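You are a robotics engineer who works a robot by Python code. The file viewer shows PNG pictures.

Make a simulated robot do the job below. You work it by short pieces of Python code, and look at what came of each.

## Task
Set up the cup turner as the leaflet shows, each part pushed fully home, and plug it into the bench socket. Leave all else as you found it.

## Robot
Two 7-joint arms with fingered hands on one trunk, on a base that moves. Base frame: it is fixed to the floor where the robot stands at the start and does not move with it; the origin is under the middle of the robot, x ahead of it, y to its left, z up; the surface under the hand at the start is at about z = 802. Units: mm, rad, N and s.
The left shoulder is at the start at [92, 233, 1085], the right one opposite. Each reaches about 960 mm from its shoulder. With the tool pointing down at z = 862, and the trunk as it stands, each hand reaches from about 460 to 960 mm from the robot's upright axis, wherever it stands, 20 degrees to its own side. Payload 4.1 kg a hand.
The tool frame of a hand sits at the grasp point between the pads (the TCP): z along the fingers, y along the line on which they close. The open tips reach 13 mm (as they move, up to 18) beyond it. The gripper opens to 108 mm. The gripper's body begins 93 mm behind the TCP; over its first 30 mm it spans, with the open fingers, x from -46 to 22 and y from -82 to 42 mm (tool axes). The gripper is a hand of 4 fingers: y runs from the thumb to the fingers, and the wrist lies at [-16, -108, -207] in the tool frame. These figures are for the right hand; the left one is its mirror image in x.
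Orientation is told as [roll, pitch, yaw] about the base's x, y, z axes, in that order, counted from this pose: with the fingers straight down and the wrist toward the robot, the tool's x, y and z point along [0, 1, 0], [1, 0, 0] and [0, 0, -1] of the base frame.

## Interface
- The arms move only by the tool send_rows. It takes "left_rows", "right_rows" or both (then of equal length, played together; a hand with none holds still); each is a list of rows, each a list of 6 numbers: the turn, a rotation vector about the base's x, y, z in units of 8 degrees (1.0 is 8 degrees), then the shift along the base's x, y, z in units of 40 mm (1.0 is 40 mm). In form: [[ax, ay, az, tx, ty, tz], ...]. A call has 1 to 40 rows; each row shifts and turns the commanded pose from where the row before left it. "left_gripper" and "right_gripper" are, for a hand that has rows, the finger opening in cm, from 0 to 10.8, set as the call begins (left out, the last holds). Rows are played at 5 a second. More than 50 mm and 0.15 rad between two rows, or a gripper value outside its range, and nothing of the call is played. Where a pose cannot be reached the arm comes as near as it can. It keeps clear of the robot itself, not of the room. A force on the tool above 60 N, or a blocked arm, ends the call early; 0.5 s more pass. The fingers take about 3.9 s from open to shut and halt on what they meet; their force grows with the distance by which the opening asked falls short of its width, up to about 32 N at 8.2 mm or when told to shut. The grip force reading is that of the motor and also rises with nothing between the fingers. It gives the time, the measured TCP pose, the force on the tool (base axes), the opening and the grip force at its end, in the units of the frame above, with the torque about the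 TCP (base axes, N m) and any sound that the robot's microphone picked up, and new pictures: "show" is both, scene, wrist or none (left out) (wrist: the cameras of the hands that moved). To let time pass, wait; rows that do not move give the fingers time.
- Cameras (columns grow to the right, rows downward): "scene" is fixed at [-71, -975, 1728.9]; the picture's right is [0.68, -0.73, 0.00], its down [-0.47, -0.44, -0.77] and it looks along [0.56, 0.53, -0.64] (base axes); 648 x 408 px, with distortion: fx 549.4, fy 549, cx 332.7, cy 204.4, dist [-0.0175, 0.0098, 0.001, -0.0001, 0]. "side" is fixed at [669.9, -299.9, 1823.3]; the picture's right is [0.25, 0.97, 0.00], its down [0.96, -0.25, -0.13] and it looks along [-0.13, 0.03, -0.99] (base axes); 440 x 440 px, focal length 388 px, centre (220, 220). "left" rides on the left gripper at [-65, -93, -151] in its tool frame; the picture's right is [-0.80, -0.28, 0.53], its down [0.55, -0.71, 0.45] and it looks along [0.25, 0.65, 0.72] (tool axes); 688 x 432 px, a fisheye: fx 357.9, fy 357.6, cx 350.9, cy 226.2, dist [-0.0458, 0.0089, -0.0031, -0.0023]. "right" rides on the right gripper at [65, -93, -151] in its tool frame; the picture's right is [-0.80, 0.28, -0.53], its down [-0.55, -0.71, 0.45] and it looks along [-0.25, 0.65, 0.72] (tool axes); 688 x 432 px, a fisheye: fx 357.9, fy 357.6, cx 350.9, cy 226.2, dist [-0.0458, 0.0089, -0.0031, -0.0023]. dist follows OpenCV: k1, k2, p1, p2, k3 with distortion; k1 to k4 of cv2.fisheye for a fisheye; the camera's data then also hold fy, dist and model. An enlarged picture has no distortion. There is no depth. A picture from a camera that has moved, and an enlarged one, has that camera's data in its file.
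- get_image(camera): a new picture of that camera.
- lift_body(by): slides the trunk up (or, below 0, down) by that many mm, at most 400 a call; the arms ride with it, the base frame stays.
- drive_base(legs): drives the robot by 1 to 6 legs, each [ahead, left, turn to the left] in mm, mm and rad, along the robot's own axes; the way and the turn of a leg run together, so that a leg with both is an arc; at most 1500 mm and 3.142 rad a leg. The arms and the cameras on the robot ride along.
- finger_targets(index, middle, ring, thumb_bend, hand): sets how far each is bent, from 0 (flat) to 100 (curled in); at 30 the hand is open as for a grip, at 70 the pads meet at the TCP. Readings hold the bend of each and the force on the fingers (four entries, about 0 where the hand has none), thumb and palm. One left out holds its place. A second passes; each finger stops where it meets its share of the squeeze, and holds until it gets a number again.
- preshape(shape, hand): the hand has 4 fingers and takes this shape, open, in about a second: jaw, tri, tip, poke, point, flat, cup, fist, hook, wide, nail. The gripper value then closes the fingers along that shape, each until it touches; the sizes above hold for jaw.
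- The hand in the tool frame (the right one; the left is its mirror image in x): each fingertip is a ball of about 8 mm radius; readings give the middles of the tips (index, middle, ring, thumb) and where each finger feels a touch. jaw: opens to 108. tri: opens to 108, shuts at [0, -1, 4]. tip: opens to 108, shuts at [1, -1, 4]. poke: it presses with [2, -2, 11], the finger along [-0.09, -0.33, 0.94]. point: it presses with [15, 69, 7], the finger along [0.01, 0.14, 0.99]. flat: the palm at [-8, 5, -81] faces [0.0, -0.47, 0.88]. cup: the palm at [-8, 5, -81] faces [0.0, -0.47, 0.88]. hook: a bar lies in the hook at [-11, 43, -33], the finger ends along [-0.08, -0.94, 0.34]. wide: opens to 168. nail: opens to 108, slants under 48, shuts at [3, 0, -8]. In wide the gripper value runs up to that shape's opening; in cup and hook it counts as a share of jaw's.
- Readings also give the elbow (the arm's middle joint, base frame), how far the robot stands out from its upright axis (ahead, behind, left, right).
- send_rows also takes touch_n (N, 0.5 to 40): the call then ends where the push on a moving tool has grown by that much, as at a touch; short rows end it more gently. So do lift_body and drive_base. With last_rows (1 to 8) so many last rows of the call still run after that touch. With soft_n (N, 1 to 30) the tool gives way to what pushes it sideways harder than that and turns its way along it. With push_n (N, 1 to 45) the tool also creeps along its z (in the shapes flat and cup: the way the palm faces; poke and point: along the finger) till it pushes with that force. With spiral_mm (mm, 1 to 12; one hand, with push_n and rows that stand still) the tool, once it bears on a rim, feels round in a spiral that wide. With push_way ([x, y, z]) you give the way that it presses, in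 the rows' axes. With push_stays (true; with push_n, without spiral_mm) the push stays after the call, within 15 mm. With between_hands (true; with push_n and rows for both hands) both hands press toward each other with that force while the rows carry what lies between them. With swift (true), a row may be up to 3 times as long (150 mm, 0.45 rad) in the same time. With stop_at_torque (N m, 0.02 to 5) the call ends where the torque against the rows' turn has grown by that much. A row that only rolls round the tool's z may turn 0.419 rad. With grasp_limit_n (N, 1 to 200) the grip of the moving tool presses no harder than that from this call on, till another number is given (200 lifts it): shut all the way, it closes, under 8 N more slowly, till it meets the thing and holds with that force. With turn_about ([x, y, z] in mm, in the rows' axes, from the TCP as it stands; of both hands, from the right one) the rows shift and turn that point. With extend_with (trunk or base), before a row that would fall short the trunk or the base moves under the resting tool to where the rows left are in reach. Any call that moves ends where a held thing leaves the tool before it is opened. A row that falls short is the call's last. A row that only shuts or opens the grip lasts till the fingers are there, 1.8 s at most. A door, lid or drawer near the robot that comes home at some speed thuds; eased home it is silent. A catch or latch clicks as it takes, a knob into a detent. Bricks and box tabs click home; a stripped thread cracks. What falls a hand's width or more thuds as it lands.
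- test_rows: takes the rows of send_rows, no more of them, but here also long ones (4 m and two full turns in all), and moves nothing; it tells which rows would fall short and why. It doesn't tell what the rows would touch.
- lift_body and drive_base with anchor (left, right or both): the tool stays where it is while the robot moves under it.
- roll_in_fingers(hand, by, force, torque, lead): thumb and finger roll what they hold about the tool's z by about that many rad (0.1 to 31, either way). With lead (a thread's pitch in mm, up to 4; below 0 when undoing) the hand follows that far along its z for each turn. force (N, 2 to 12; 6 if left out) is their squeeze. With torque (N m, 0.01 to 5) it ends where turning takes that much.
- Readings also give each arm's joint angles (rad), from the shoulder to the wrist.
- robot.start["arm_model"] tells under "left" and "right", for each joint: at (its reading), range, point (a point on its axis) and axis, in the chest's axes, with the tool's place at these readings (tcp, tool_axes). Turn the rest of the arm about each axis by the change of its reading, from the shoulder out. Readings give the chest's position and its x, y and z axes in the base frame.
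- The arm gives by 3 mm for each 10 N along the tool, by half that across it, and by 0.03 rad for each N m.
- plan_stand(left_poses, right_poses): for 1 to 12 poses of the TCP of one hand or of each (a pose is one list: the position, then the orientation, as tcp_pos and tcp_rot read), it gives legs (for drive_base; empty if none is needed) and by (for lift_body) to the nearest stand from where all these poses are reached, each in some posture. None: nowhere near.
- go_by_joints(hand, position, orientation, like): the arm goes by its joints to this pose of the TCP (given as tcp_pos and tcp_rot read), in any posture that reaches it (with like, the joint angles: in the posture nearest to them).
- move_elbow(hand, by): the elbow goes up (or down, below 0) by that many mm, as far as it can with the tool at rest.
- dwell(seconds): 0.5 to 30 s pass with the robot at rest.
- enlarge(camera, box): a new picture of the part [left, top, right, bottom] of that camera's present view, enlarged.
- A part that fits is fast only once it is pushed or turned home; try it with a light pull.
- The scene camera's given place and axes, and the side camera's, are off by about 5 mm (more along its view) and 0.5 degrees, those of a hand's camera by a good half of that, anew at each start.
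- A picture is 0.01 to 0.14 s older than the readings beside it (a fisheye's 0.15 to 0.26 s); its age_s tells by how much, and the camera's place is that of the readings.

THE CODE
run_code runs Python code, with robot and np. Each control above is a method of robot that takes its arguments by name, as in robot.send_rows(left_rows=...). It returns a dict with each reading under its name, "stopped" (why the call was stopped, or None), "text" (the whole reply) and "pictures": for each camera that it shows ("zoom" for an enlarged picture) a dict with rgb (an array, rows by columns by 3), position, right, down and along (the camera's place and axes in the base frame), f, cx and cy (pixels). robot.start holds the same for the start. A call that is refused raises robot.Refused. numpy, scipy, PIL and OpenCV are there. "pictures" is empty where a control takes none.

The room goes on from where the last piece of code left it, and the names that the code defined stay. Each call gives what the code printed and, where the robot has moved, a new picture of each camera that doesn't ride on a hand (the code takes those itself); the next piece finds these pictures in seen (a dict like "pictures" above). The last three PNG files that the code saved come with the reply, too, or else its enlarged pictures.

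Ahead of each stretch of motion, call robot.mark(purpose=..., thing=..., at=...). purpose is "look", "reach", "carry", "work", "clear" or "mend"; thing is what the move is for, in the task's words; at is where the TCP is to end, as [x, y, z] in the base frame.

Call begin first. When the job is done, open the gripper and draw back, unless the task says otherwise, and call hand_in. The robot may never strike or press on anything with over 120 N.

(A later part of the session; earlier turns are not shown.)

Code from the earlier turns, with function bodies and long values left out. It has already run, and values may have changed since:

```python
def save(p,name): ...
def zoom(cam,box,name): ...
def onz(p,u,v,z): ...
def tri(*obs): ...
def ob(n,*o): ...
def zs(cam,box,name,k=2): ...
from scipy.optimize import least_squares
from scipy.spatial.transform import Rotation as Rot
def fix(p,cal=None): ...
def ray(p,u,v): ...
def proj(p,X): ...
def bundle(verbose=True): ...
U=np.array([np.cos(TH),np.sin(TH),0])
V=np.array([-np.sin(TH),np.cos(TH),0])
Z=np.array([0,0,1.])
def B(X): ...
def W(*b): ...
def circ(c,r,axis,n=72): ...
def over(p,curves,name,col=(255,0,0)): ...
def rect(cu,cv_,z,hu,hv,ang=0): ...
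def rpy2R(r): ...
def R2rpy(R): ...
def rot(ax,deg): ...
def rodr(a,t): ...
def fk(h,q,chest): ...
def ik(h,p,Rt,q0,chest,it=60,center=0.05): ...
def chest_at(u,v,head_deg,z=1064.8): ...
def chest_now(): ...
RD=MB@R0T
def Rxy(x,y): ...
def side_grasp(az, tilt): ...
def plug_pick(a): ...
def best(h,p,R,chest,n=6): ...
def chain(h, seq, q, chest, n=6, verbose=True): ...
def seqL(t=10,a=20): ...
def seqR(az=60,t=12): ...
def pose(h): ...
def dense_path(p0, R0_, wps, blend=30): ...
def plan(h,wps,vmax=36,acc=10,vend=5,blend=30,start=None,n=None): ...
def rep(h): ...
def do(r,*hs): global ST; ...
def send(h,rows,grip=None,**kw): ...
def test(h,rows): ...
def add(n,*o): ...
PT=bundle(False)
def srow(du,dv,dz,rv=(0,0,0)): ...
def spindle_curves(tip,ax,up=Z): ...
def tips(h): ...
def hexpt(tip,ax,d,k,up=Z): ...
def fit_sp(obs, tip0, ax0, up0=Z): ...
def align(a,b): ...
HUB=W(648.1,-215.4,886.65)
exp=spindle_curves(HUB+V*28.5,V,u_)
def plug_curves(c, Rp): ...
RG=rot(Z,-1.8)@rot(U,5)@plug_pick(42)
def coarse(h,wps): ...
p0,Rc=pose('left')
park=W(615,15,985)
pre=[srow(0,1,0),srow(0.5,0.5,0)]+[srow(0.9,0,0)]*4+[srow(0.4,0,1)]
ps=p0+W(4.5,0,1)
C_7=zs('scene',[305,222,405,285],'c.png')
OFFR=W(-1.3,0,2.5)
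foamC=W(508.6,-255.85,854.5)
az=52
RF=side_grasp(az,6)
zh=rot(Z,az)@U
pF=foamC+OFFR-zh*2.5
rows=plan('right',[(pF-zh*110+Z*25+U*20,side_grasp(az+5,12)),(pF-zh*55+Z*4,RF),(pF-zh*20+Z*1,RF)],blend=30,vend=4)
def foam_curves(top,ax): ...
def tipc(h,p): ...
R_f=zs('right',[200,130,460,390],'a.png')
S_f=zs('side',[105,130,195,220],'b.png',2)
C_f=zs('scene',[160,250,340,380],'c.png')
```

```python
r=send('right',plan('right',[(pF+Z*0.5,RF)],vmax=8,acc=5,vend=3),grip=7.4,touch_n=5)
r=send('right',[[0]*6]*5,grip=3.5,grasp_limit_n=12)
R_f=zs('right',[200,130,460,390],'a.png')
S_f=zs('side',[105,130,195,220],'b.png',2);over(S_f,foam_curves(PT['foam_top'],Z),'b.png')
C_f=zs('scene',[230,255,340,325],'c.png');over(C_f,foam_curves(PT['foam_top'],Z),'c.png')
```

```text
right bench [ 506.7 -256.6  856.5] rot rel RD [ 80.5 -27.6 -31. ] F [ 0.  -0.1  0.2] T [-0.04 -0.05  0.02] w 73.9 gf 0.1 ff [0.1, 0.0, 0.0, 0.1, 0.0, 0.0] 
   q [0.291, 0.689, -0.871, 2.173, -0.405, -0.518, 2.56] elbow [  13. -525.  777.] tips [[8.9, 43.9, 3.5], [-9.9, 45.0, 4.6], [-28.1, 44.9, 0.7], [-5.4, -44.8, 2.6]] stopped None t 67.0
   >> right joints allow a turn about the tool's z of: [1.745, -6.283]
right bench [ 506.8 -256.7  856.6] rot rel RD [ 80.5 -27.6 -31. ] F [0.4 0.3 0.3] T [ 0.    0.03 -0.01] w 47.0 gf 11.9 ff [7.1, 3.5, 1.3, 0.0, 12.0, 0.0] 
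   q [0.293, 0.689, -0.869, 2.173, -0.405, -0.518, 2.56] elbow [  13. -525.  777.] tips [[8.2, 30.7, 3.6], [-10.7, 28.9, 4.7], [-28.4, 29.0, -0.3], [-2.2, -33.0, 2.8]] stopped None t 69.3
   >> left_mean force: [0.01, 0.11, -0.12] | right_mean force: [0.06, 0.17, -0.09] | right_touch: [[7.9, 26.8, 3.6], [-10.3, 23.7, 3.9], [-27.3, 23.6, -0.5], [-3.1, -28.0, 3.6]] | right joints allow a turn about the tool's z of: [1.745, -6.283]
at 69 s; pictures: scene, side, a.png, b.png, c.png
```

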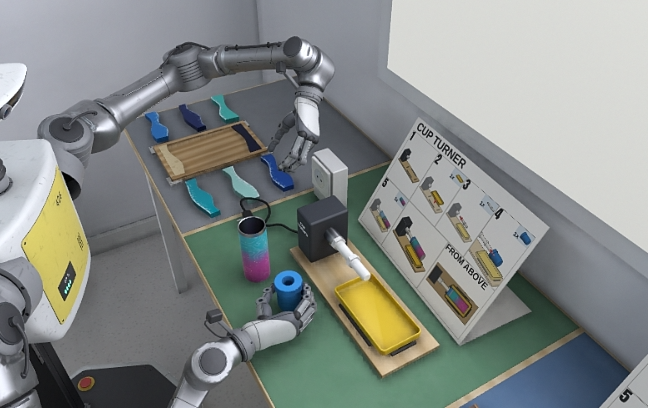

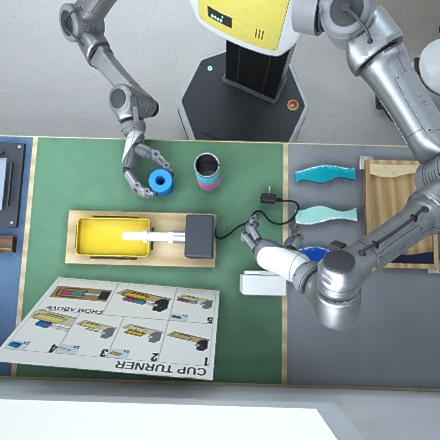

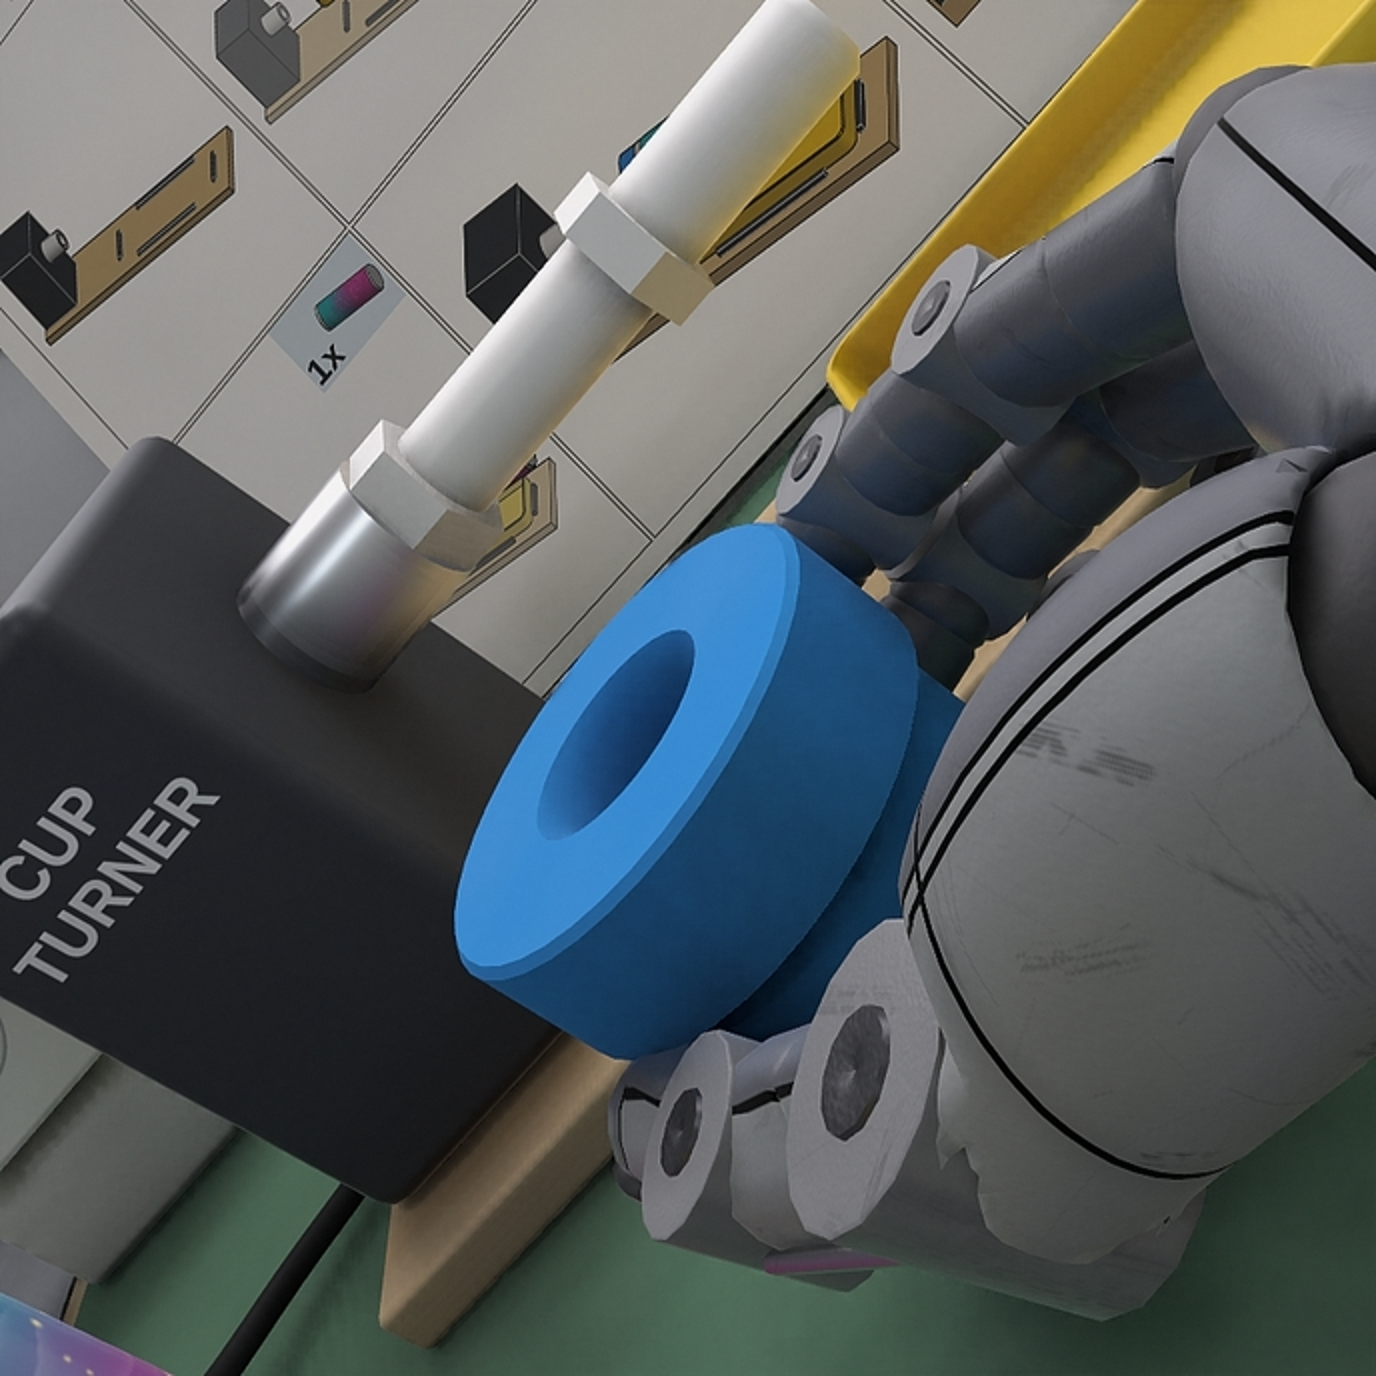

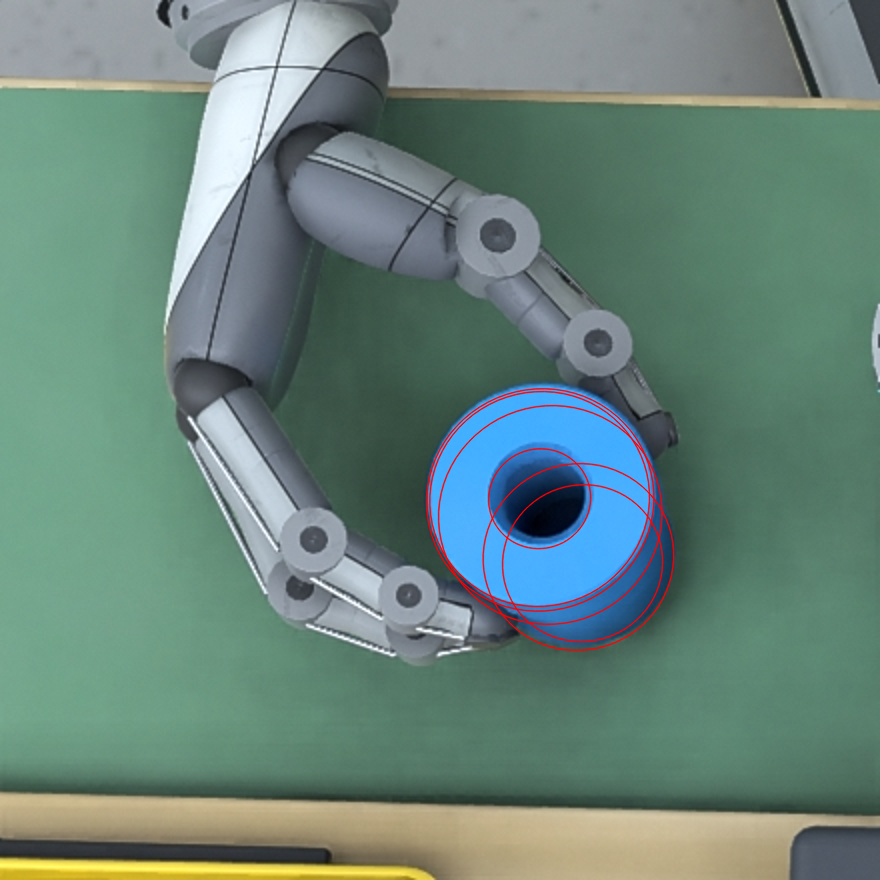

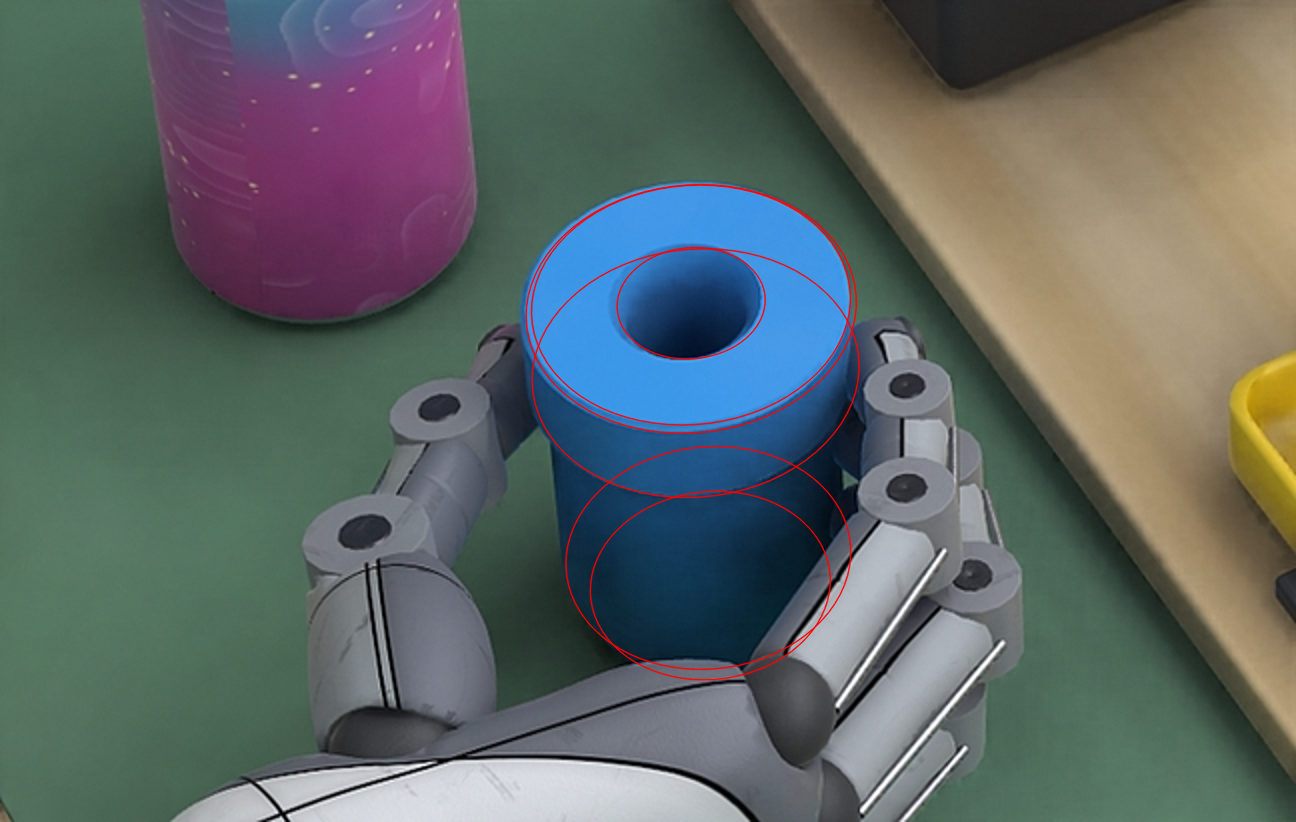

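```python
from scipy import ndimage as ndi
def edge_fit(pics,samples,x0,ws=(25,14,8,4),verbose=True):
    # samples(x,p)-> 3D points, 3D tangents; refines x on colour edges
    G=[ndi.gaussian_filter(np.sqrt(p['rgb'].astype(float)+8)*14,(1.5,1.5,0)) for p in pics]; x=np.array(x0,float)
    for w in ws:
        T=[]
        for p,g in zip(pics,G):
            P,Tn,vis=samples(x,p); uv=proj(p,P); tn=proj(p,P+0.2*Tn)-uv; tn/=np.linalg.norm(tn,axis=1)[:,None]+1e-9; nn=np.stack([-tn[:,1],tn[:,0]],1)
            s=np.arange(-w-1,w+1.01,0.5); Q=uv[:,None]+s[None,:,None]*nn[:,None]
            pr=np.stack([ndi.map_coordinates(g[...,c],[Q[...,1],Q[...,0]],order=1,mode='nearest') for c in range(3)],-1)
            gr=np.linalg.norm(pr[:,4:]-pr[:,:-4],axis=-1); ss=s[2:-2]
            k=(np.minimum(gr,1e9)*np.exp(-0.5*(ss/w)**2)).argmax(1); st=gr[np.arange(len(k)),k]
            ok=vis&(st>3)&(k>0)&(k<len(ss)-1)&(uv[:,0]>5)&(uv[:,1]>5)&(uv[:,0]<g.shape[1]-5)&(uv[:,1]<g.shape[0]-5)
            T.append((uv+ss[k][:,None]*nn,nn,ok))
        def res(x): return np.concatenate([(((proj(p,samples(x,p)[0])-t)*nn).sum(1))[ok] for p,(t,nn,ok) in zip(pics,T)])
        s_=least_squares(res,x,loss='cauchy',f_scale=max(w/5,1),diff_step=None,x_scale=1.0); x=s_.x
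    if verbose: print('inliers',(np.abs(s_.fun)<1.5).sum(),'of',len(s_.fun))
    return x
def rev_model(top0,ax0,circles,walls):
    ax0=ax0/np.linalg.norm(ax0); e1=np.cross(ax0,[0.3,0.5,0.81]);e1/=np.linalg.norm(e1);e2=np.cross(ax0,e1)
    def pose_(x):
        a=ax0+(x[3]*e1+x[4]*e2)/57.3; return top0+x[:3],a/np.linalg.norm(a)
    th=np.linspace(0,2*np.pi,60,endpoint=False)
    def samples(x,p):
        top,a=pose_(x); f1=e1-a*(a@e1);f1/=np.linalg.norm(f1);f2=np.cross(a,f1); cam=fix(p)['position']
        rad=np.outer(np.cos(th),f1)+np.outer(np.sin(th),f2); tan=np.cross(a,rad); P=[];T=[];Vv=[]
        for d,r,face in circles:
            c=top-a*d; pts=c+r*rad; P.append(pts);T.append(tan)
            side=((cam-pts)*rad).sum(1)>0; fv=(cam-c)@a*np.sign(face)>0
            Vv.append(np.full(60,fv) if abs(face)==2 else side|fv)
        w=cam-top;w=w-a*(a@w);D=np.linalg.norm(w);w/=D;s=np.cross(a,w)
        for d0,d1,r in walls:
            for sg in(-1,1):
                ds=np.arange(d0,d1,2.0); n=w*r/D+sg*s*np.sqrt(max(1-(r/D)**2,0))
                P.append(top-np.outer(ds,a)+r*n);T.append(np.tile(a,(len(ds),1)));Vv.append(np.ones(len(ds),bool))
        return np.vstack(P),np.vstack(T),np.concatenate(Vv)
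    return samples,pose_
FOAM=([(0,13,2),(1,29,1),(18,29,-1),(77,22,-2)],[(3,17,29),(22,68,26)])
def fit_rev(pics,top0,ax0,M,**k):
    sm,po=rev_model(top0,ax0,*M); x=edge_fit(pics,sm,np.zeros(5),**k); t,a=po(x); print('fit',B(t),B(a)*57.3); return t,a
tF,aF=fit_rev([S_f,C_f],PT['foam_top']-U,Z,FOAM,ws=(10,6,4))
tH,aH=fit_rev([R_f],tF+Z*4,aF,FOAM)
over(R_f,foam_curves(tH,aH),'a.png')
p0,Rc=pose('right'); ax_t=Rc.T@aF; top_t=Rc.T@(tF+OFFR-p0); axH_t=Rc.T@aH; topH_t=Rc.T@(tH-p0); print(ax_t,top_t,axH_t,topH_t)
RFI=align(RD@ax_t,V)@RD
TAIL=HUB-V*121.5
pI=TAIL+OFFR-V*12-RFI@top_t; print(B(pI))
def slerp(Ra,Rb,s): return Rot.from_rotvec(s*Rot.from_matrix(Rb@Ra.T).as_rotvec()).as_matrix()@Ra
wp=[(p0+Z*55,Rc),(W(560,-360,950),slerp(Rc,RFI,0.6)),(pI+W(-8,-18,18),RFI),(pI,RFI)]
rows=plan('right',wp,vmax=34,acc=8,vend=4,blend=25); r=test('right',rows)
```

```text
inliers 298 of 374
fit [ 507.52 -255.6   876.63] [-0.54 -0.43 57.3 ]
inliers 117 of 171
fit [ 509.97 -253.86  879.32] [-0.82 -0.2  57.29]
[ 0.99 -0.01 -0.12] [22.45 -1.18 -1.91] [ 0.99 -0.01 -0.12] [23.04  0.71  1.73]
[ 647.85 -371.42  889.93]
22 every row is in reach
right fingertips at the last pose, as now bent (base frame): [[550.0, -539.0, 885.0], [544.0, -556.0, 887.0], [540.0, -573.0, 893.0], [486.0, -531.0, 887.0]]
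at 69 s; pictures: scene, side, a.png
```

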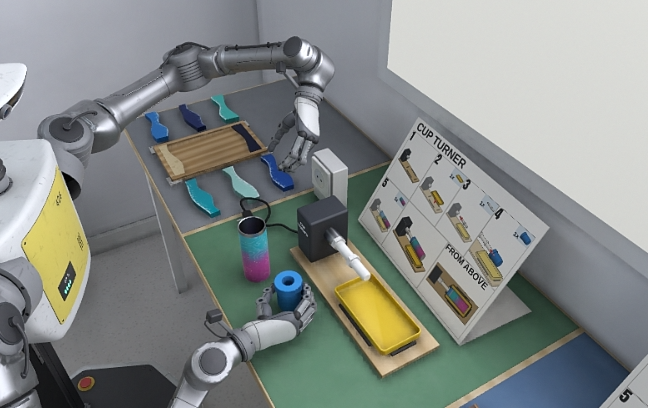

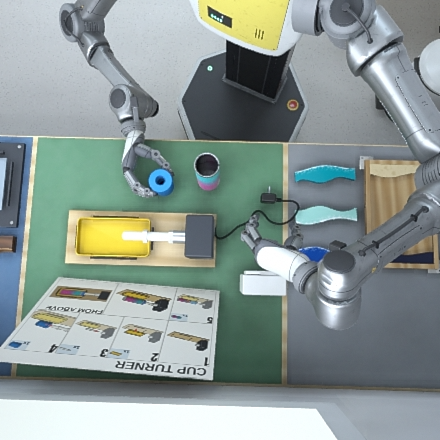

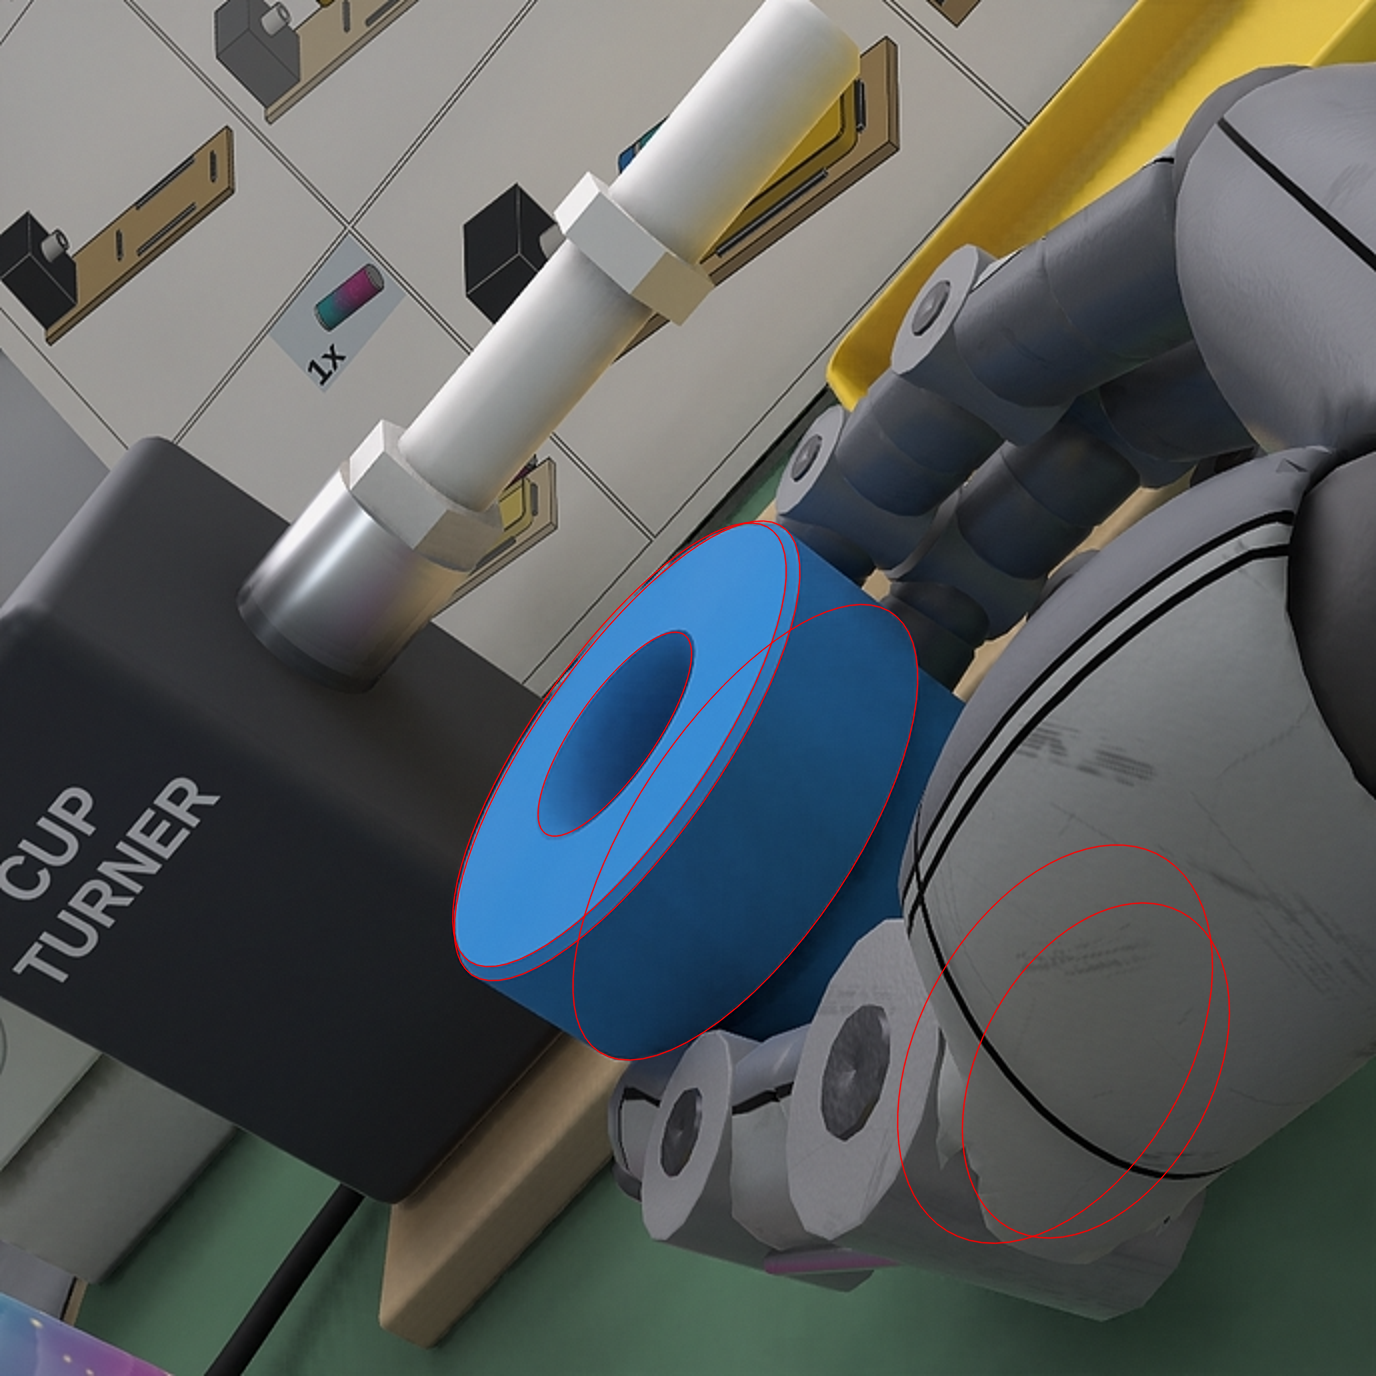

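```python
robot.mark(purpose='carry',thing='foam insert',at=pI.round(1).tolist())
r=send('right',rows)
p0,Rc=pose('right')
R_f=zs('right',[160,110,440,390],'a.png')
S_f=zs('side',[85,195,175,285],'b.png',3)
C_f=zs('scene',[330,245,440,315],'c.png')
tH,aH=fit_rev([R_f],p0+Rc@topH_t,Rc@axH_t,FOAM)
tF,aF=fit_rev([S_f,C_f],tH,aH,FOAM,ws=(14,8,4))
over(R_f,foam_curves(tH,aH)+exp,'a.png');over(S_f,foam_curves(tF,aF)+exp,'b.png');over(C_f,foam_curves(tF,aF)+exp,'c.png');print(B(TAIL))
```

```text
right bench [ 650.  -373.1  890.2] rot rel RD [-6.6  0.1 -0.3] F [-0.   0.8 -1. ] T [-0.02 -0.01  0.  ] w 46.3 gf 12.5 ff [7.4, 3.3, 1.4, 0.0, 11.9, 0.0] 
   q [1.777, 0.836, -1.813, 1.824, 1.079, -0.848, 1.201] elbow [ 263. -541. 1202.] tips [[8.8, 30.2, 4.2], [-10.7, 28.9, 4.7], [-28.4, 29.0, -0.3], [-2.2, -33.0, 2.8]] stopped None t 74.2
   >> right_touch: [[8.3, 26.0, 4.1], [-9.2, 23.8, 4.8], [-27.7, 24.2, 0.2], [-3.7, -26.6, 3.0]] | right joints allow a turn about the tool's z of: [2.443, -1.92]
inliers 135 of 161
fit [ 649.21 -350.67  884.35] [-0.89 57.29  0.38]
inliers 217 of 277
fit [ 649.19 -349.26  885.3 ] [-0.97 57.29  0.67]
[ 648.1  -336.9   886.65]
at 74 s; pictures: scene, side, a.png, b.png, c.png
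```

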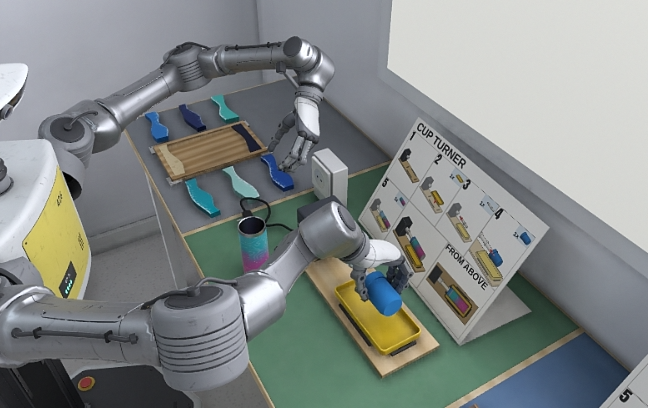

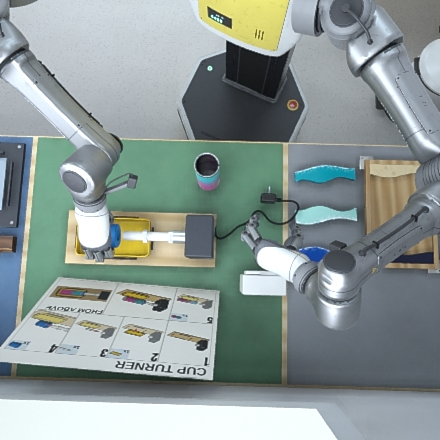

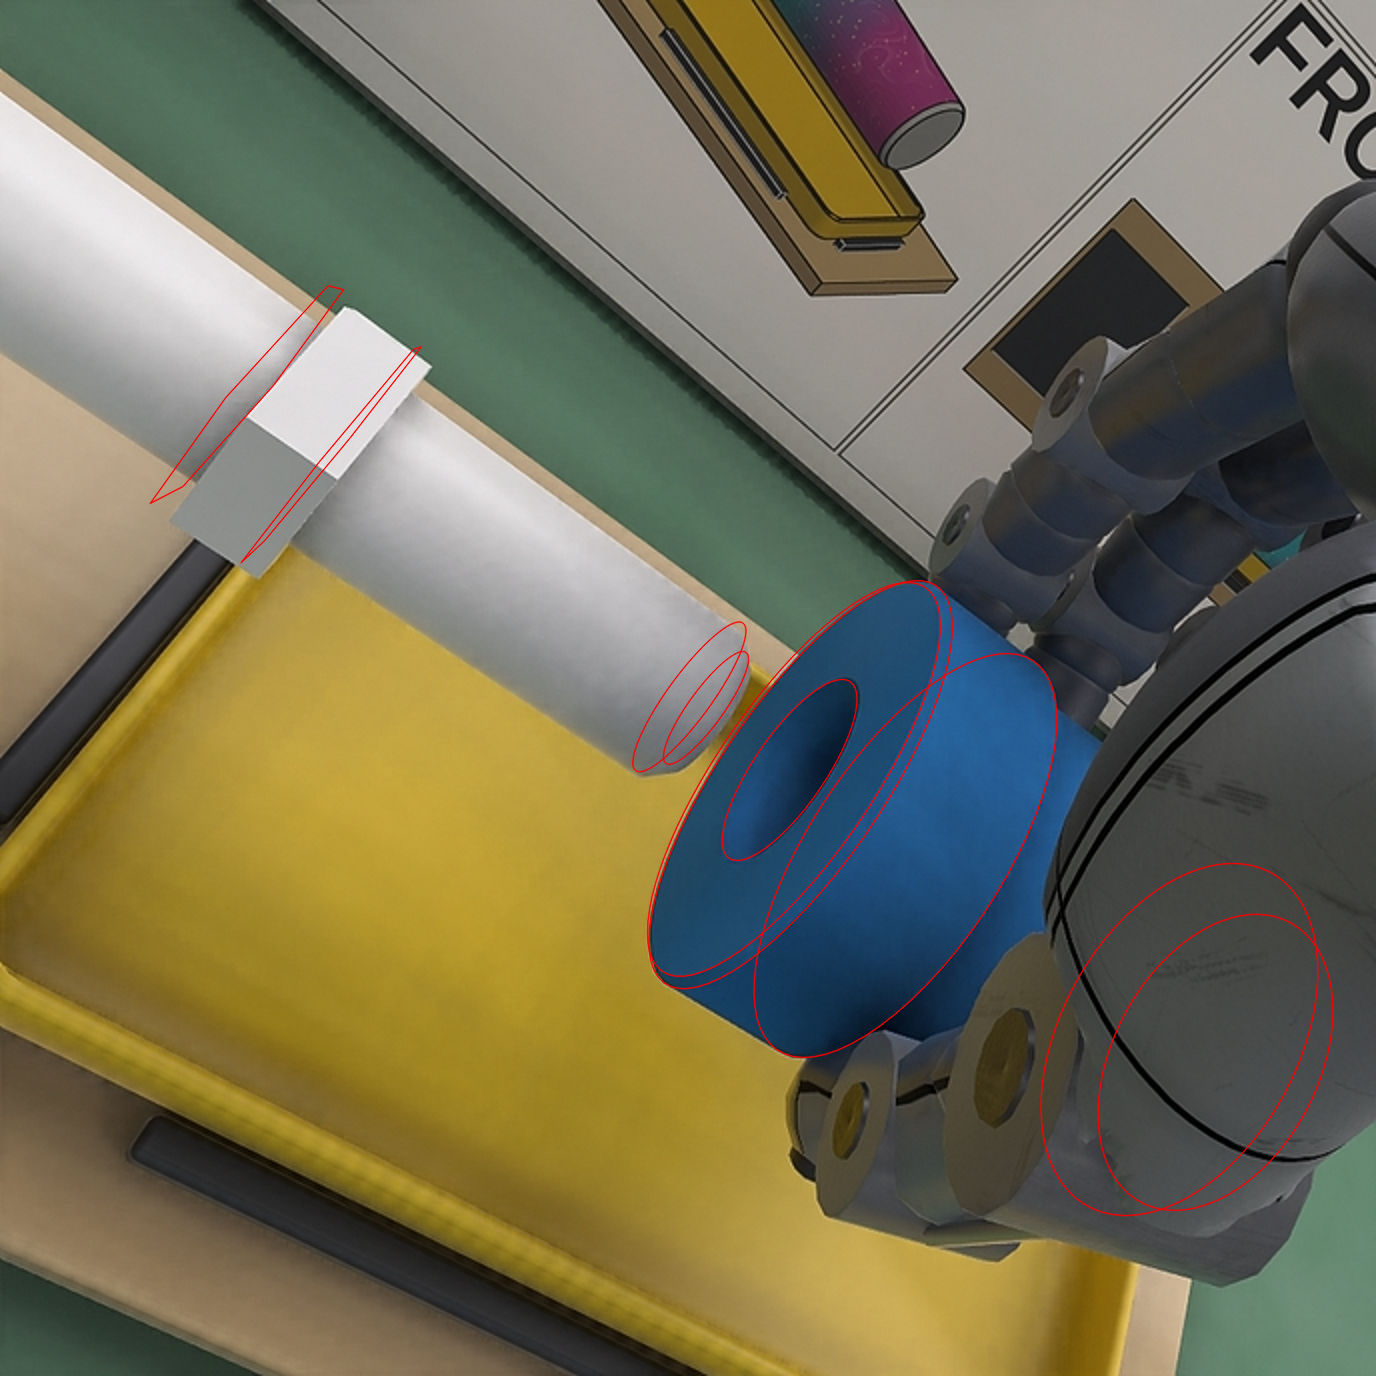

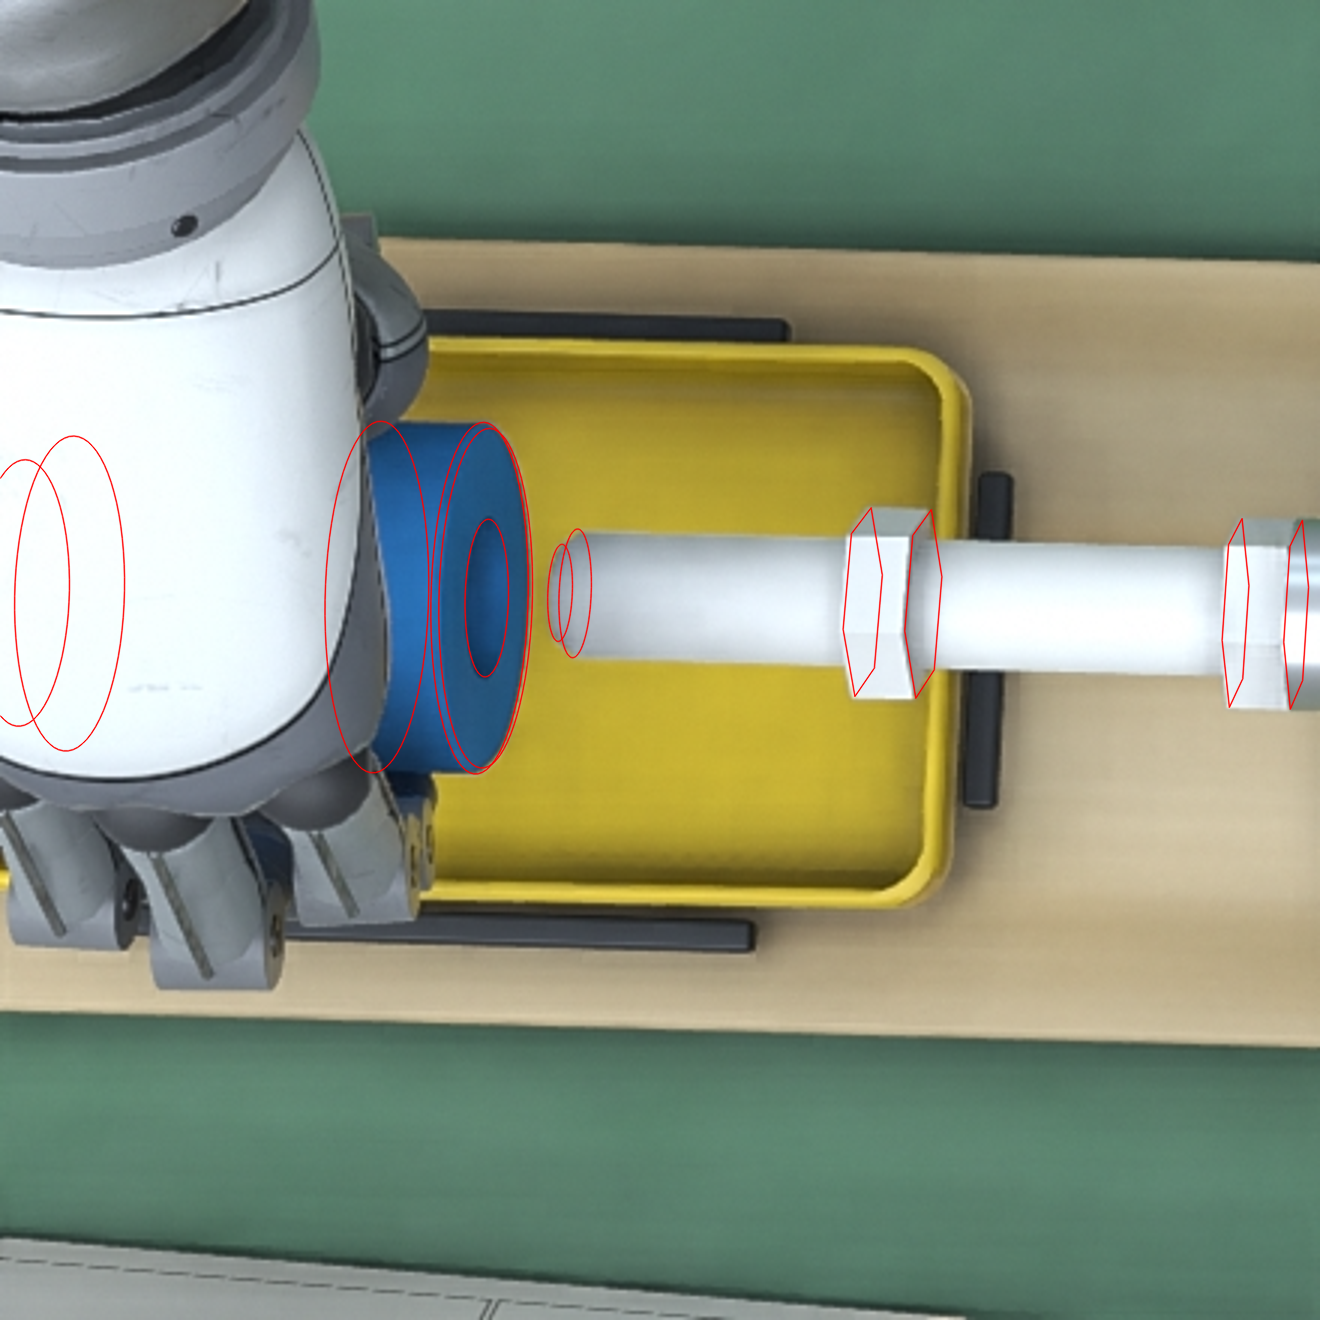

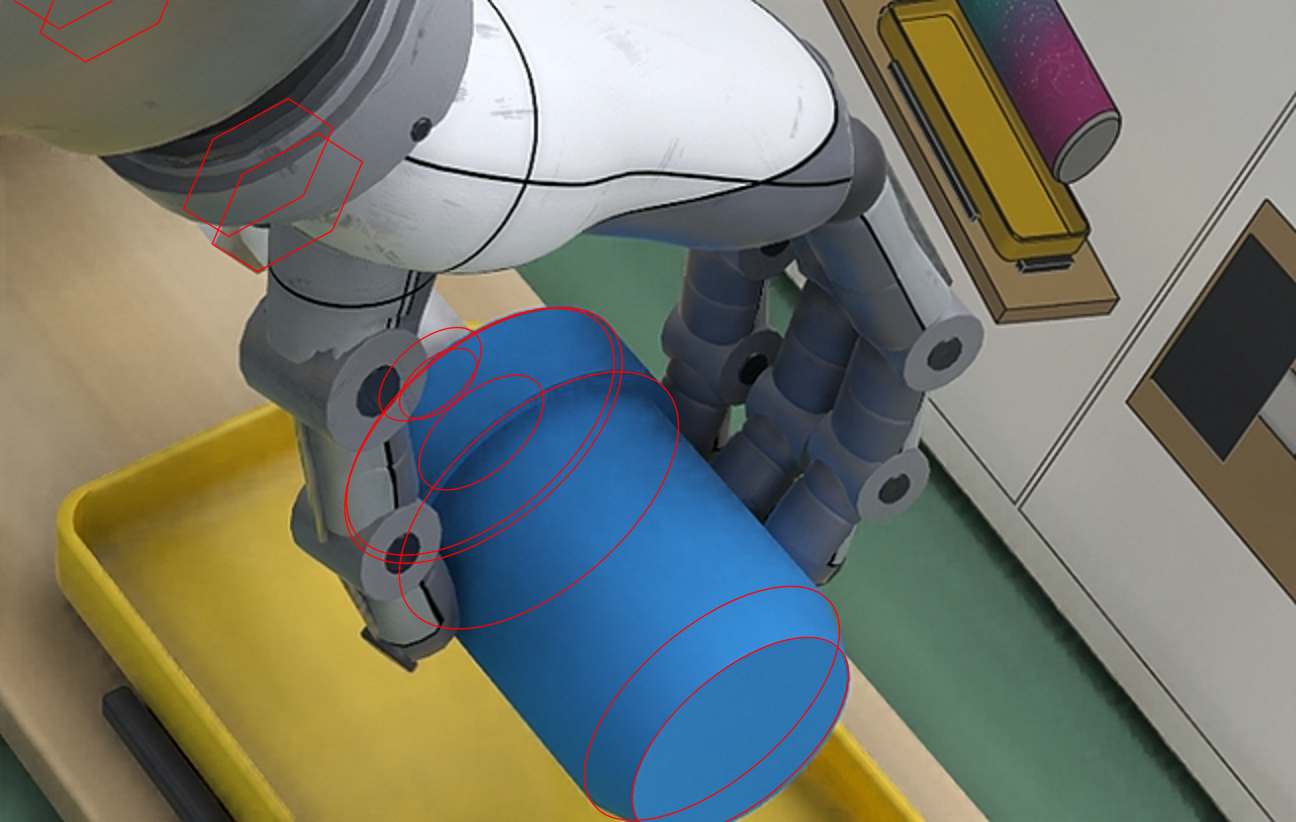

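```python
p0,Rc=pose('right'); dR=align(aF,V)
p1=TAIL-V*3+dR@(p0-tF); R1_=dR@Rc; pHome=p1+V*53
robot.mark(purpose='work',thing='foam insert',at=pHome.round(1).tolist())
rows=plan('right',[(p1,R1_)],vmax=4,acc=3,vend=4)+[srow(0,2.5,0)]*4+[srow(0,4,0)]*8+[srow(0,2.5,0)]*2
r=send('right',rows,touch_n=8)
def look_foam():
    global R_f,S_f,C_f,tF,aF
    p,R=pose('right'); print('to go',(pHome-p)@V)
    t0=p+R@top_w; a0=R@ax_w
    R_f=zs('right',[160,110,440,390],'a.png')
    S_f=zs('side',[100,195,190,285],'b.png',2)
    C_f=zs('scene',[315,230,425,300],'c.png')
    tF,aF=fit_rev([S_f,C_f],t0,a0,FOAM,ws=(18,10,6,4))
    hm=foam_curves(TAIL+V*50,V)
    over(S_f,hm,'b.png');over(C_f,hm,'c.png')
top_w=Rc.T@(tF-p0);ax_w=Rc.T@aF
look_foam()
```

```text
right bench [ 647.3 -315.8  890.1] rot rel RD [-7.3  0.4 -1. ] F [ 0.3 -1.  -1.2] T [0.04 0.02 0.  ] w 46.9 gf 12.2 ff [7.2, 3.7, 1.8, 0.1, 11.8, 0.1] 
   q [1.792, 0.749, -1.78, 1.855, 1.049, -0.948, 1.318] elbow [ 284. -516. 1201.] tips [[8.8, 32.3, 4.0], [-9.6, 30.6, 4.2], [-26.3, 30.2, -0.2], [-2.2, -33.0, 2.8]] stopped None t 78.1
   >> right_touch: [[8.4, 27.0, 3.9], [-10.3, 23.1, 3.8], [-27.6, 24.0, 0.5], [-3.2, -27.0, 3.3]] | right joints allow a turn about the tool's z of: [2.443, -2.269]
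to go 5.1082553545693985
inliers 214 of 272
fit [ 647.9  -292.37  885.79] [-0.01 57.3  -0.1 ]
at 78 s; pictures: scene, side, a.png, b.png, c.png
```

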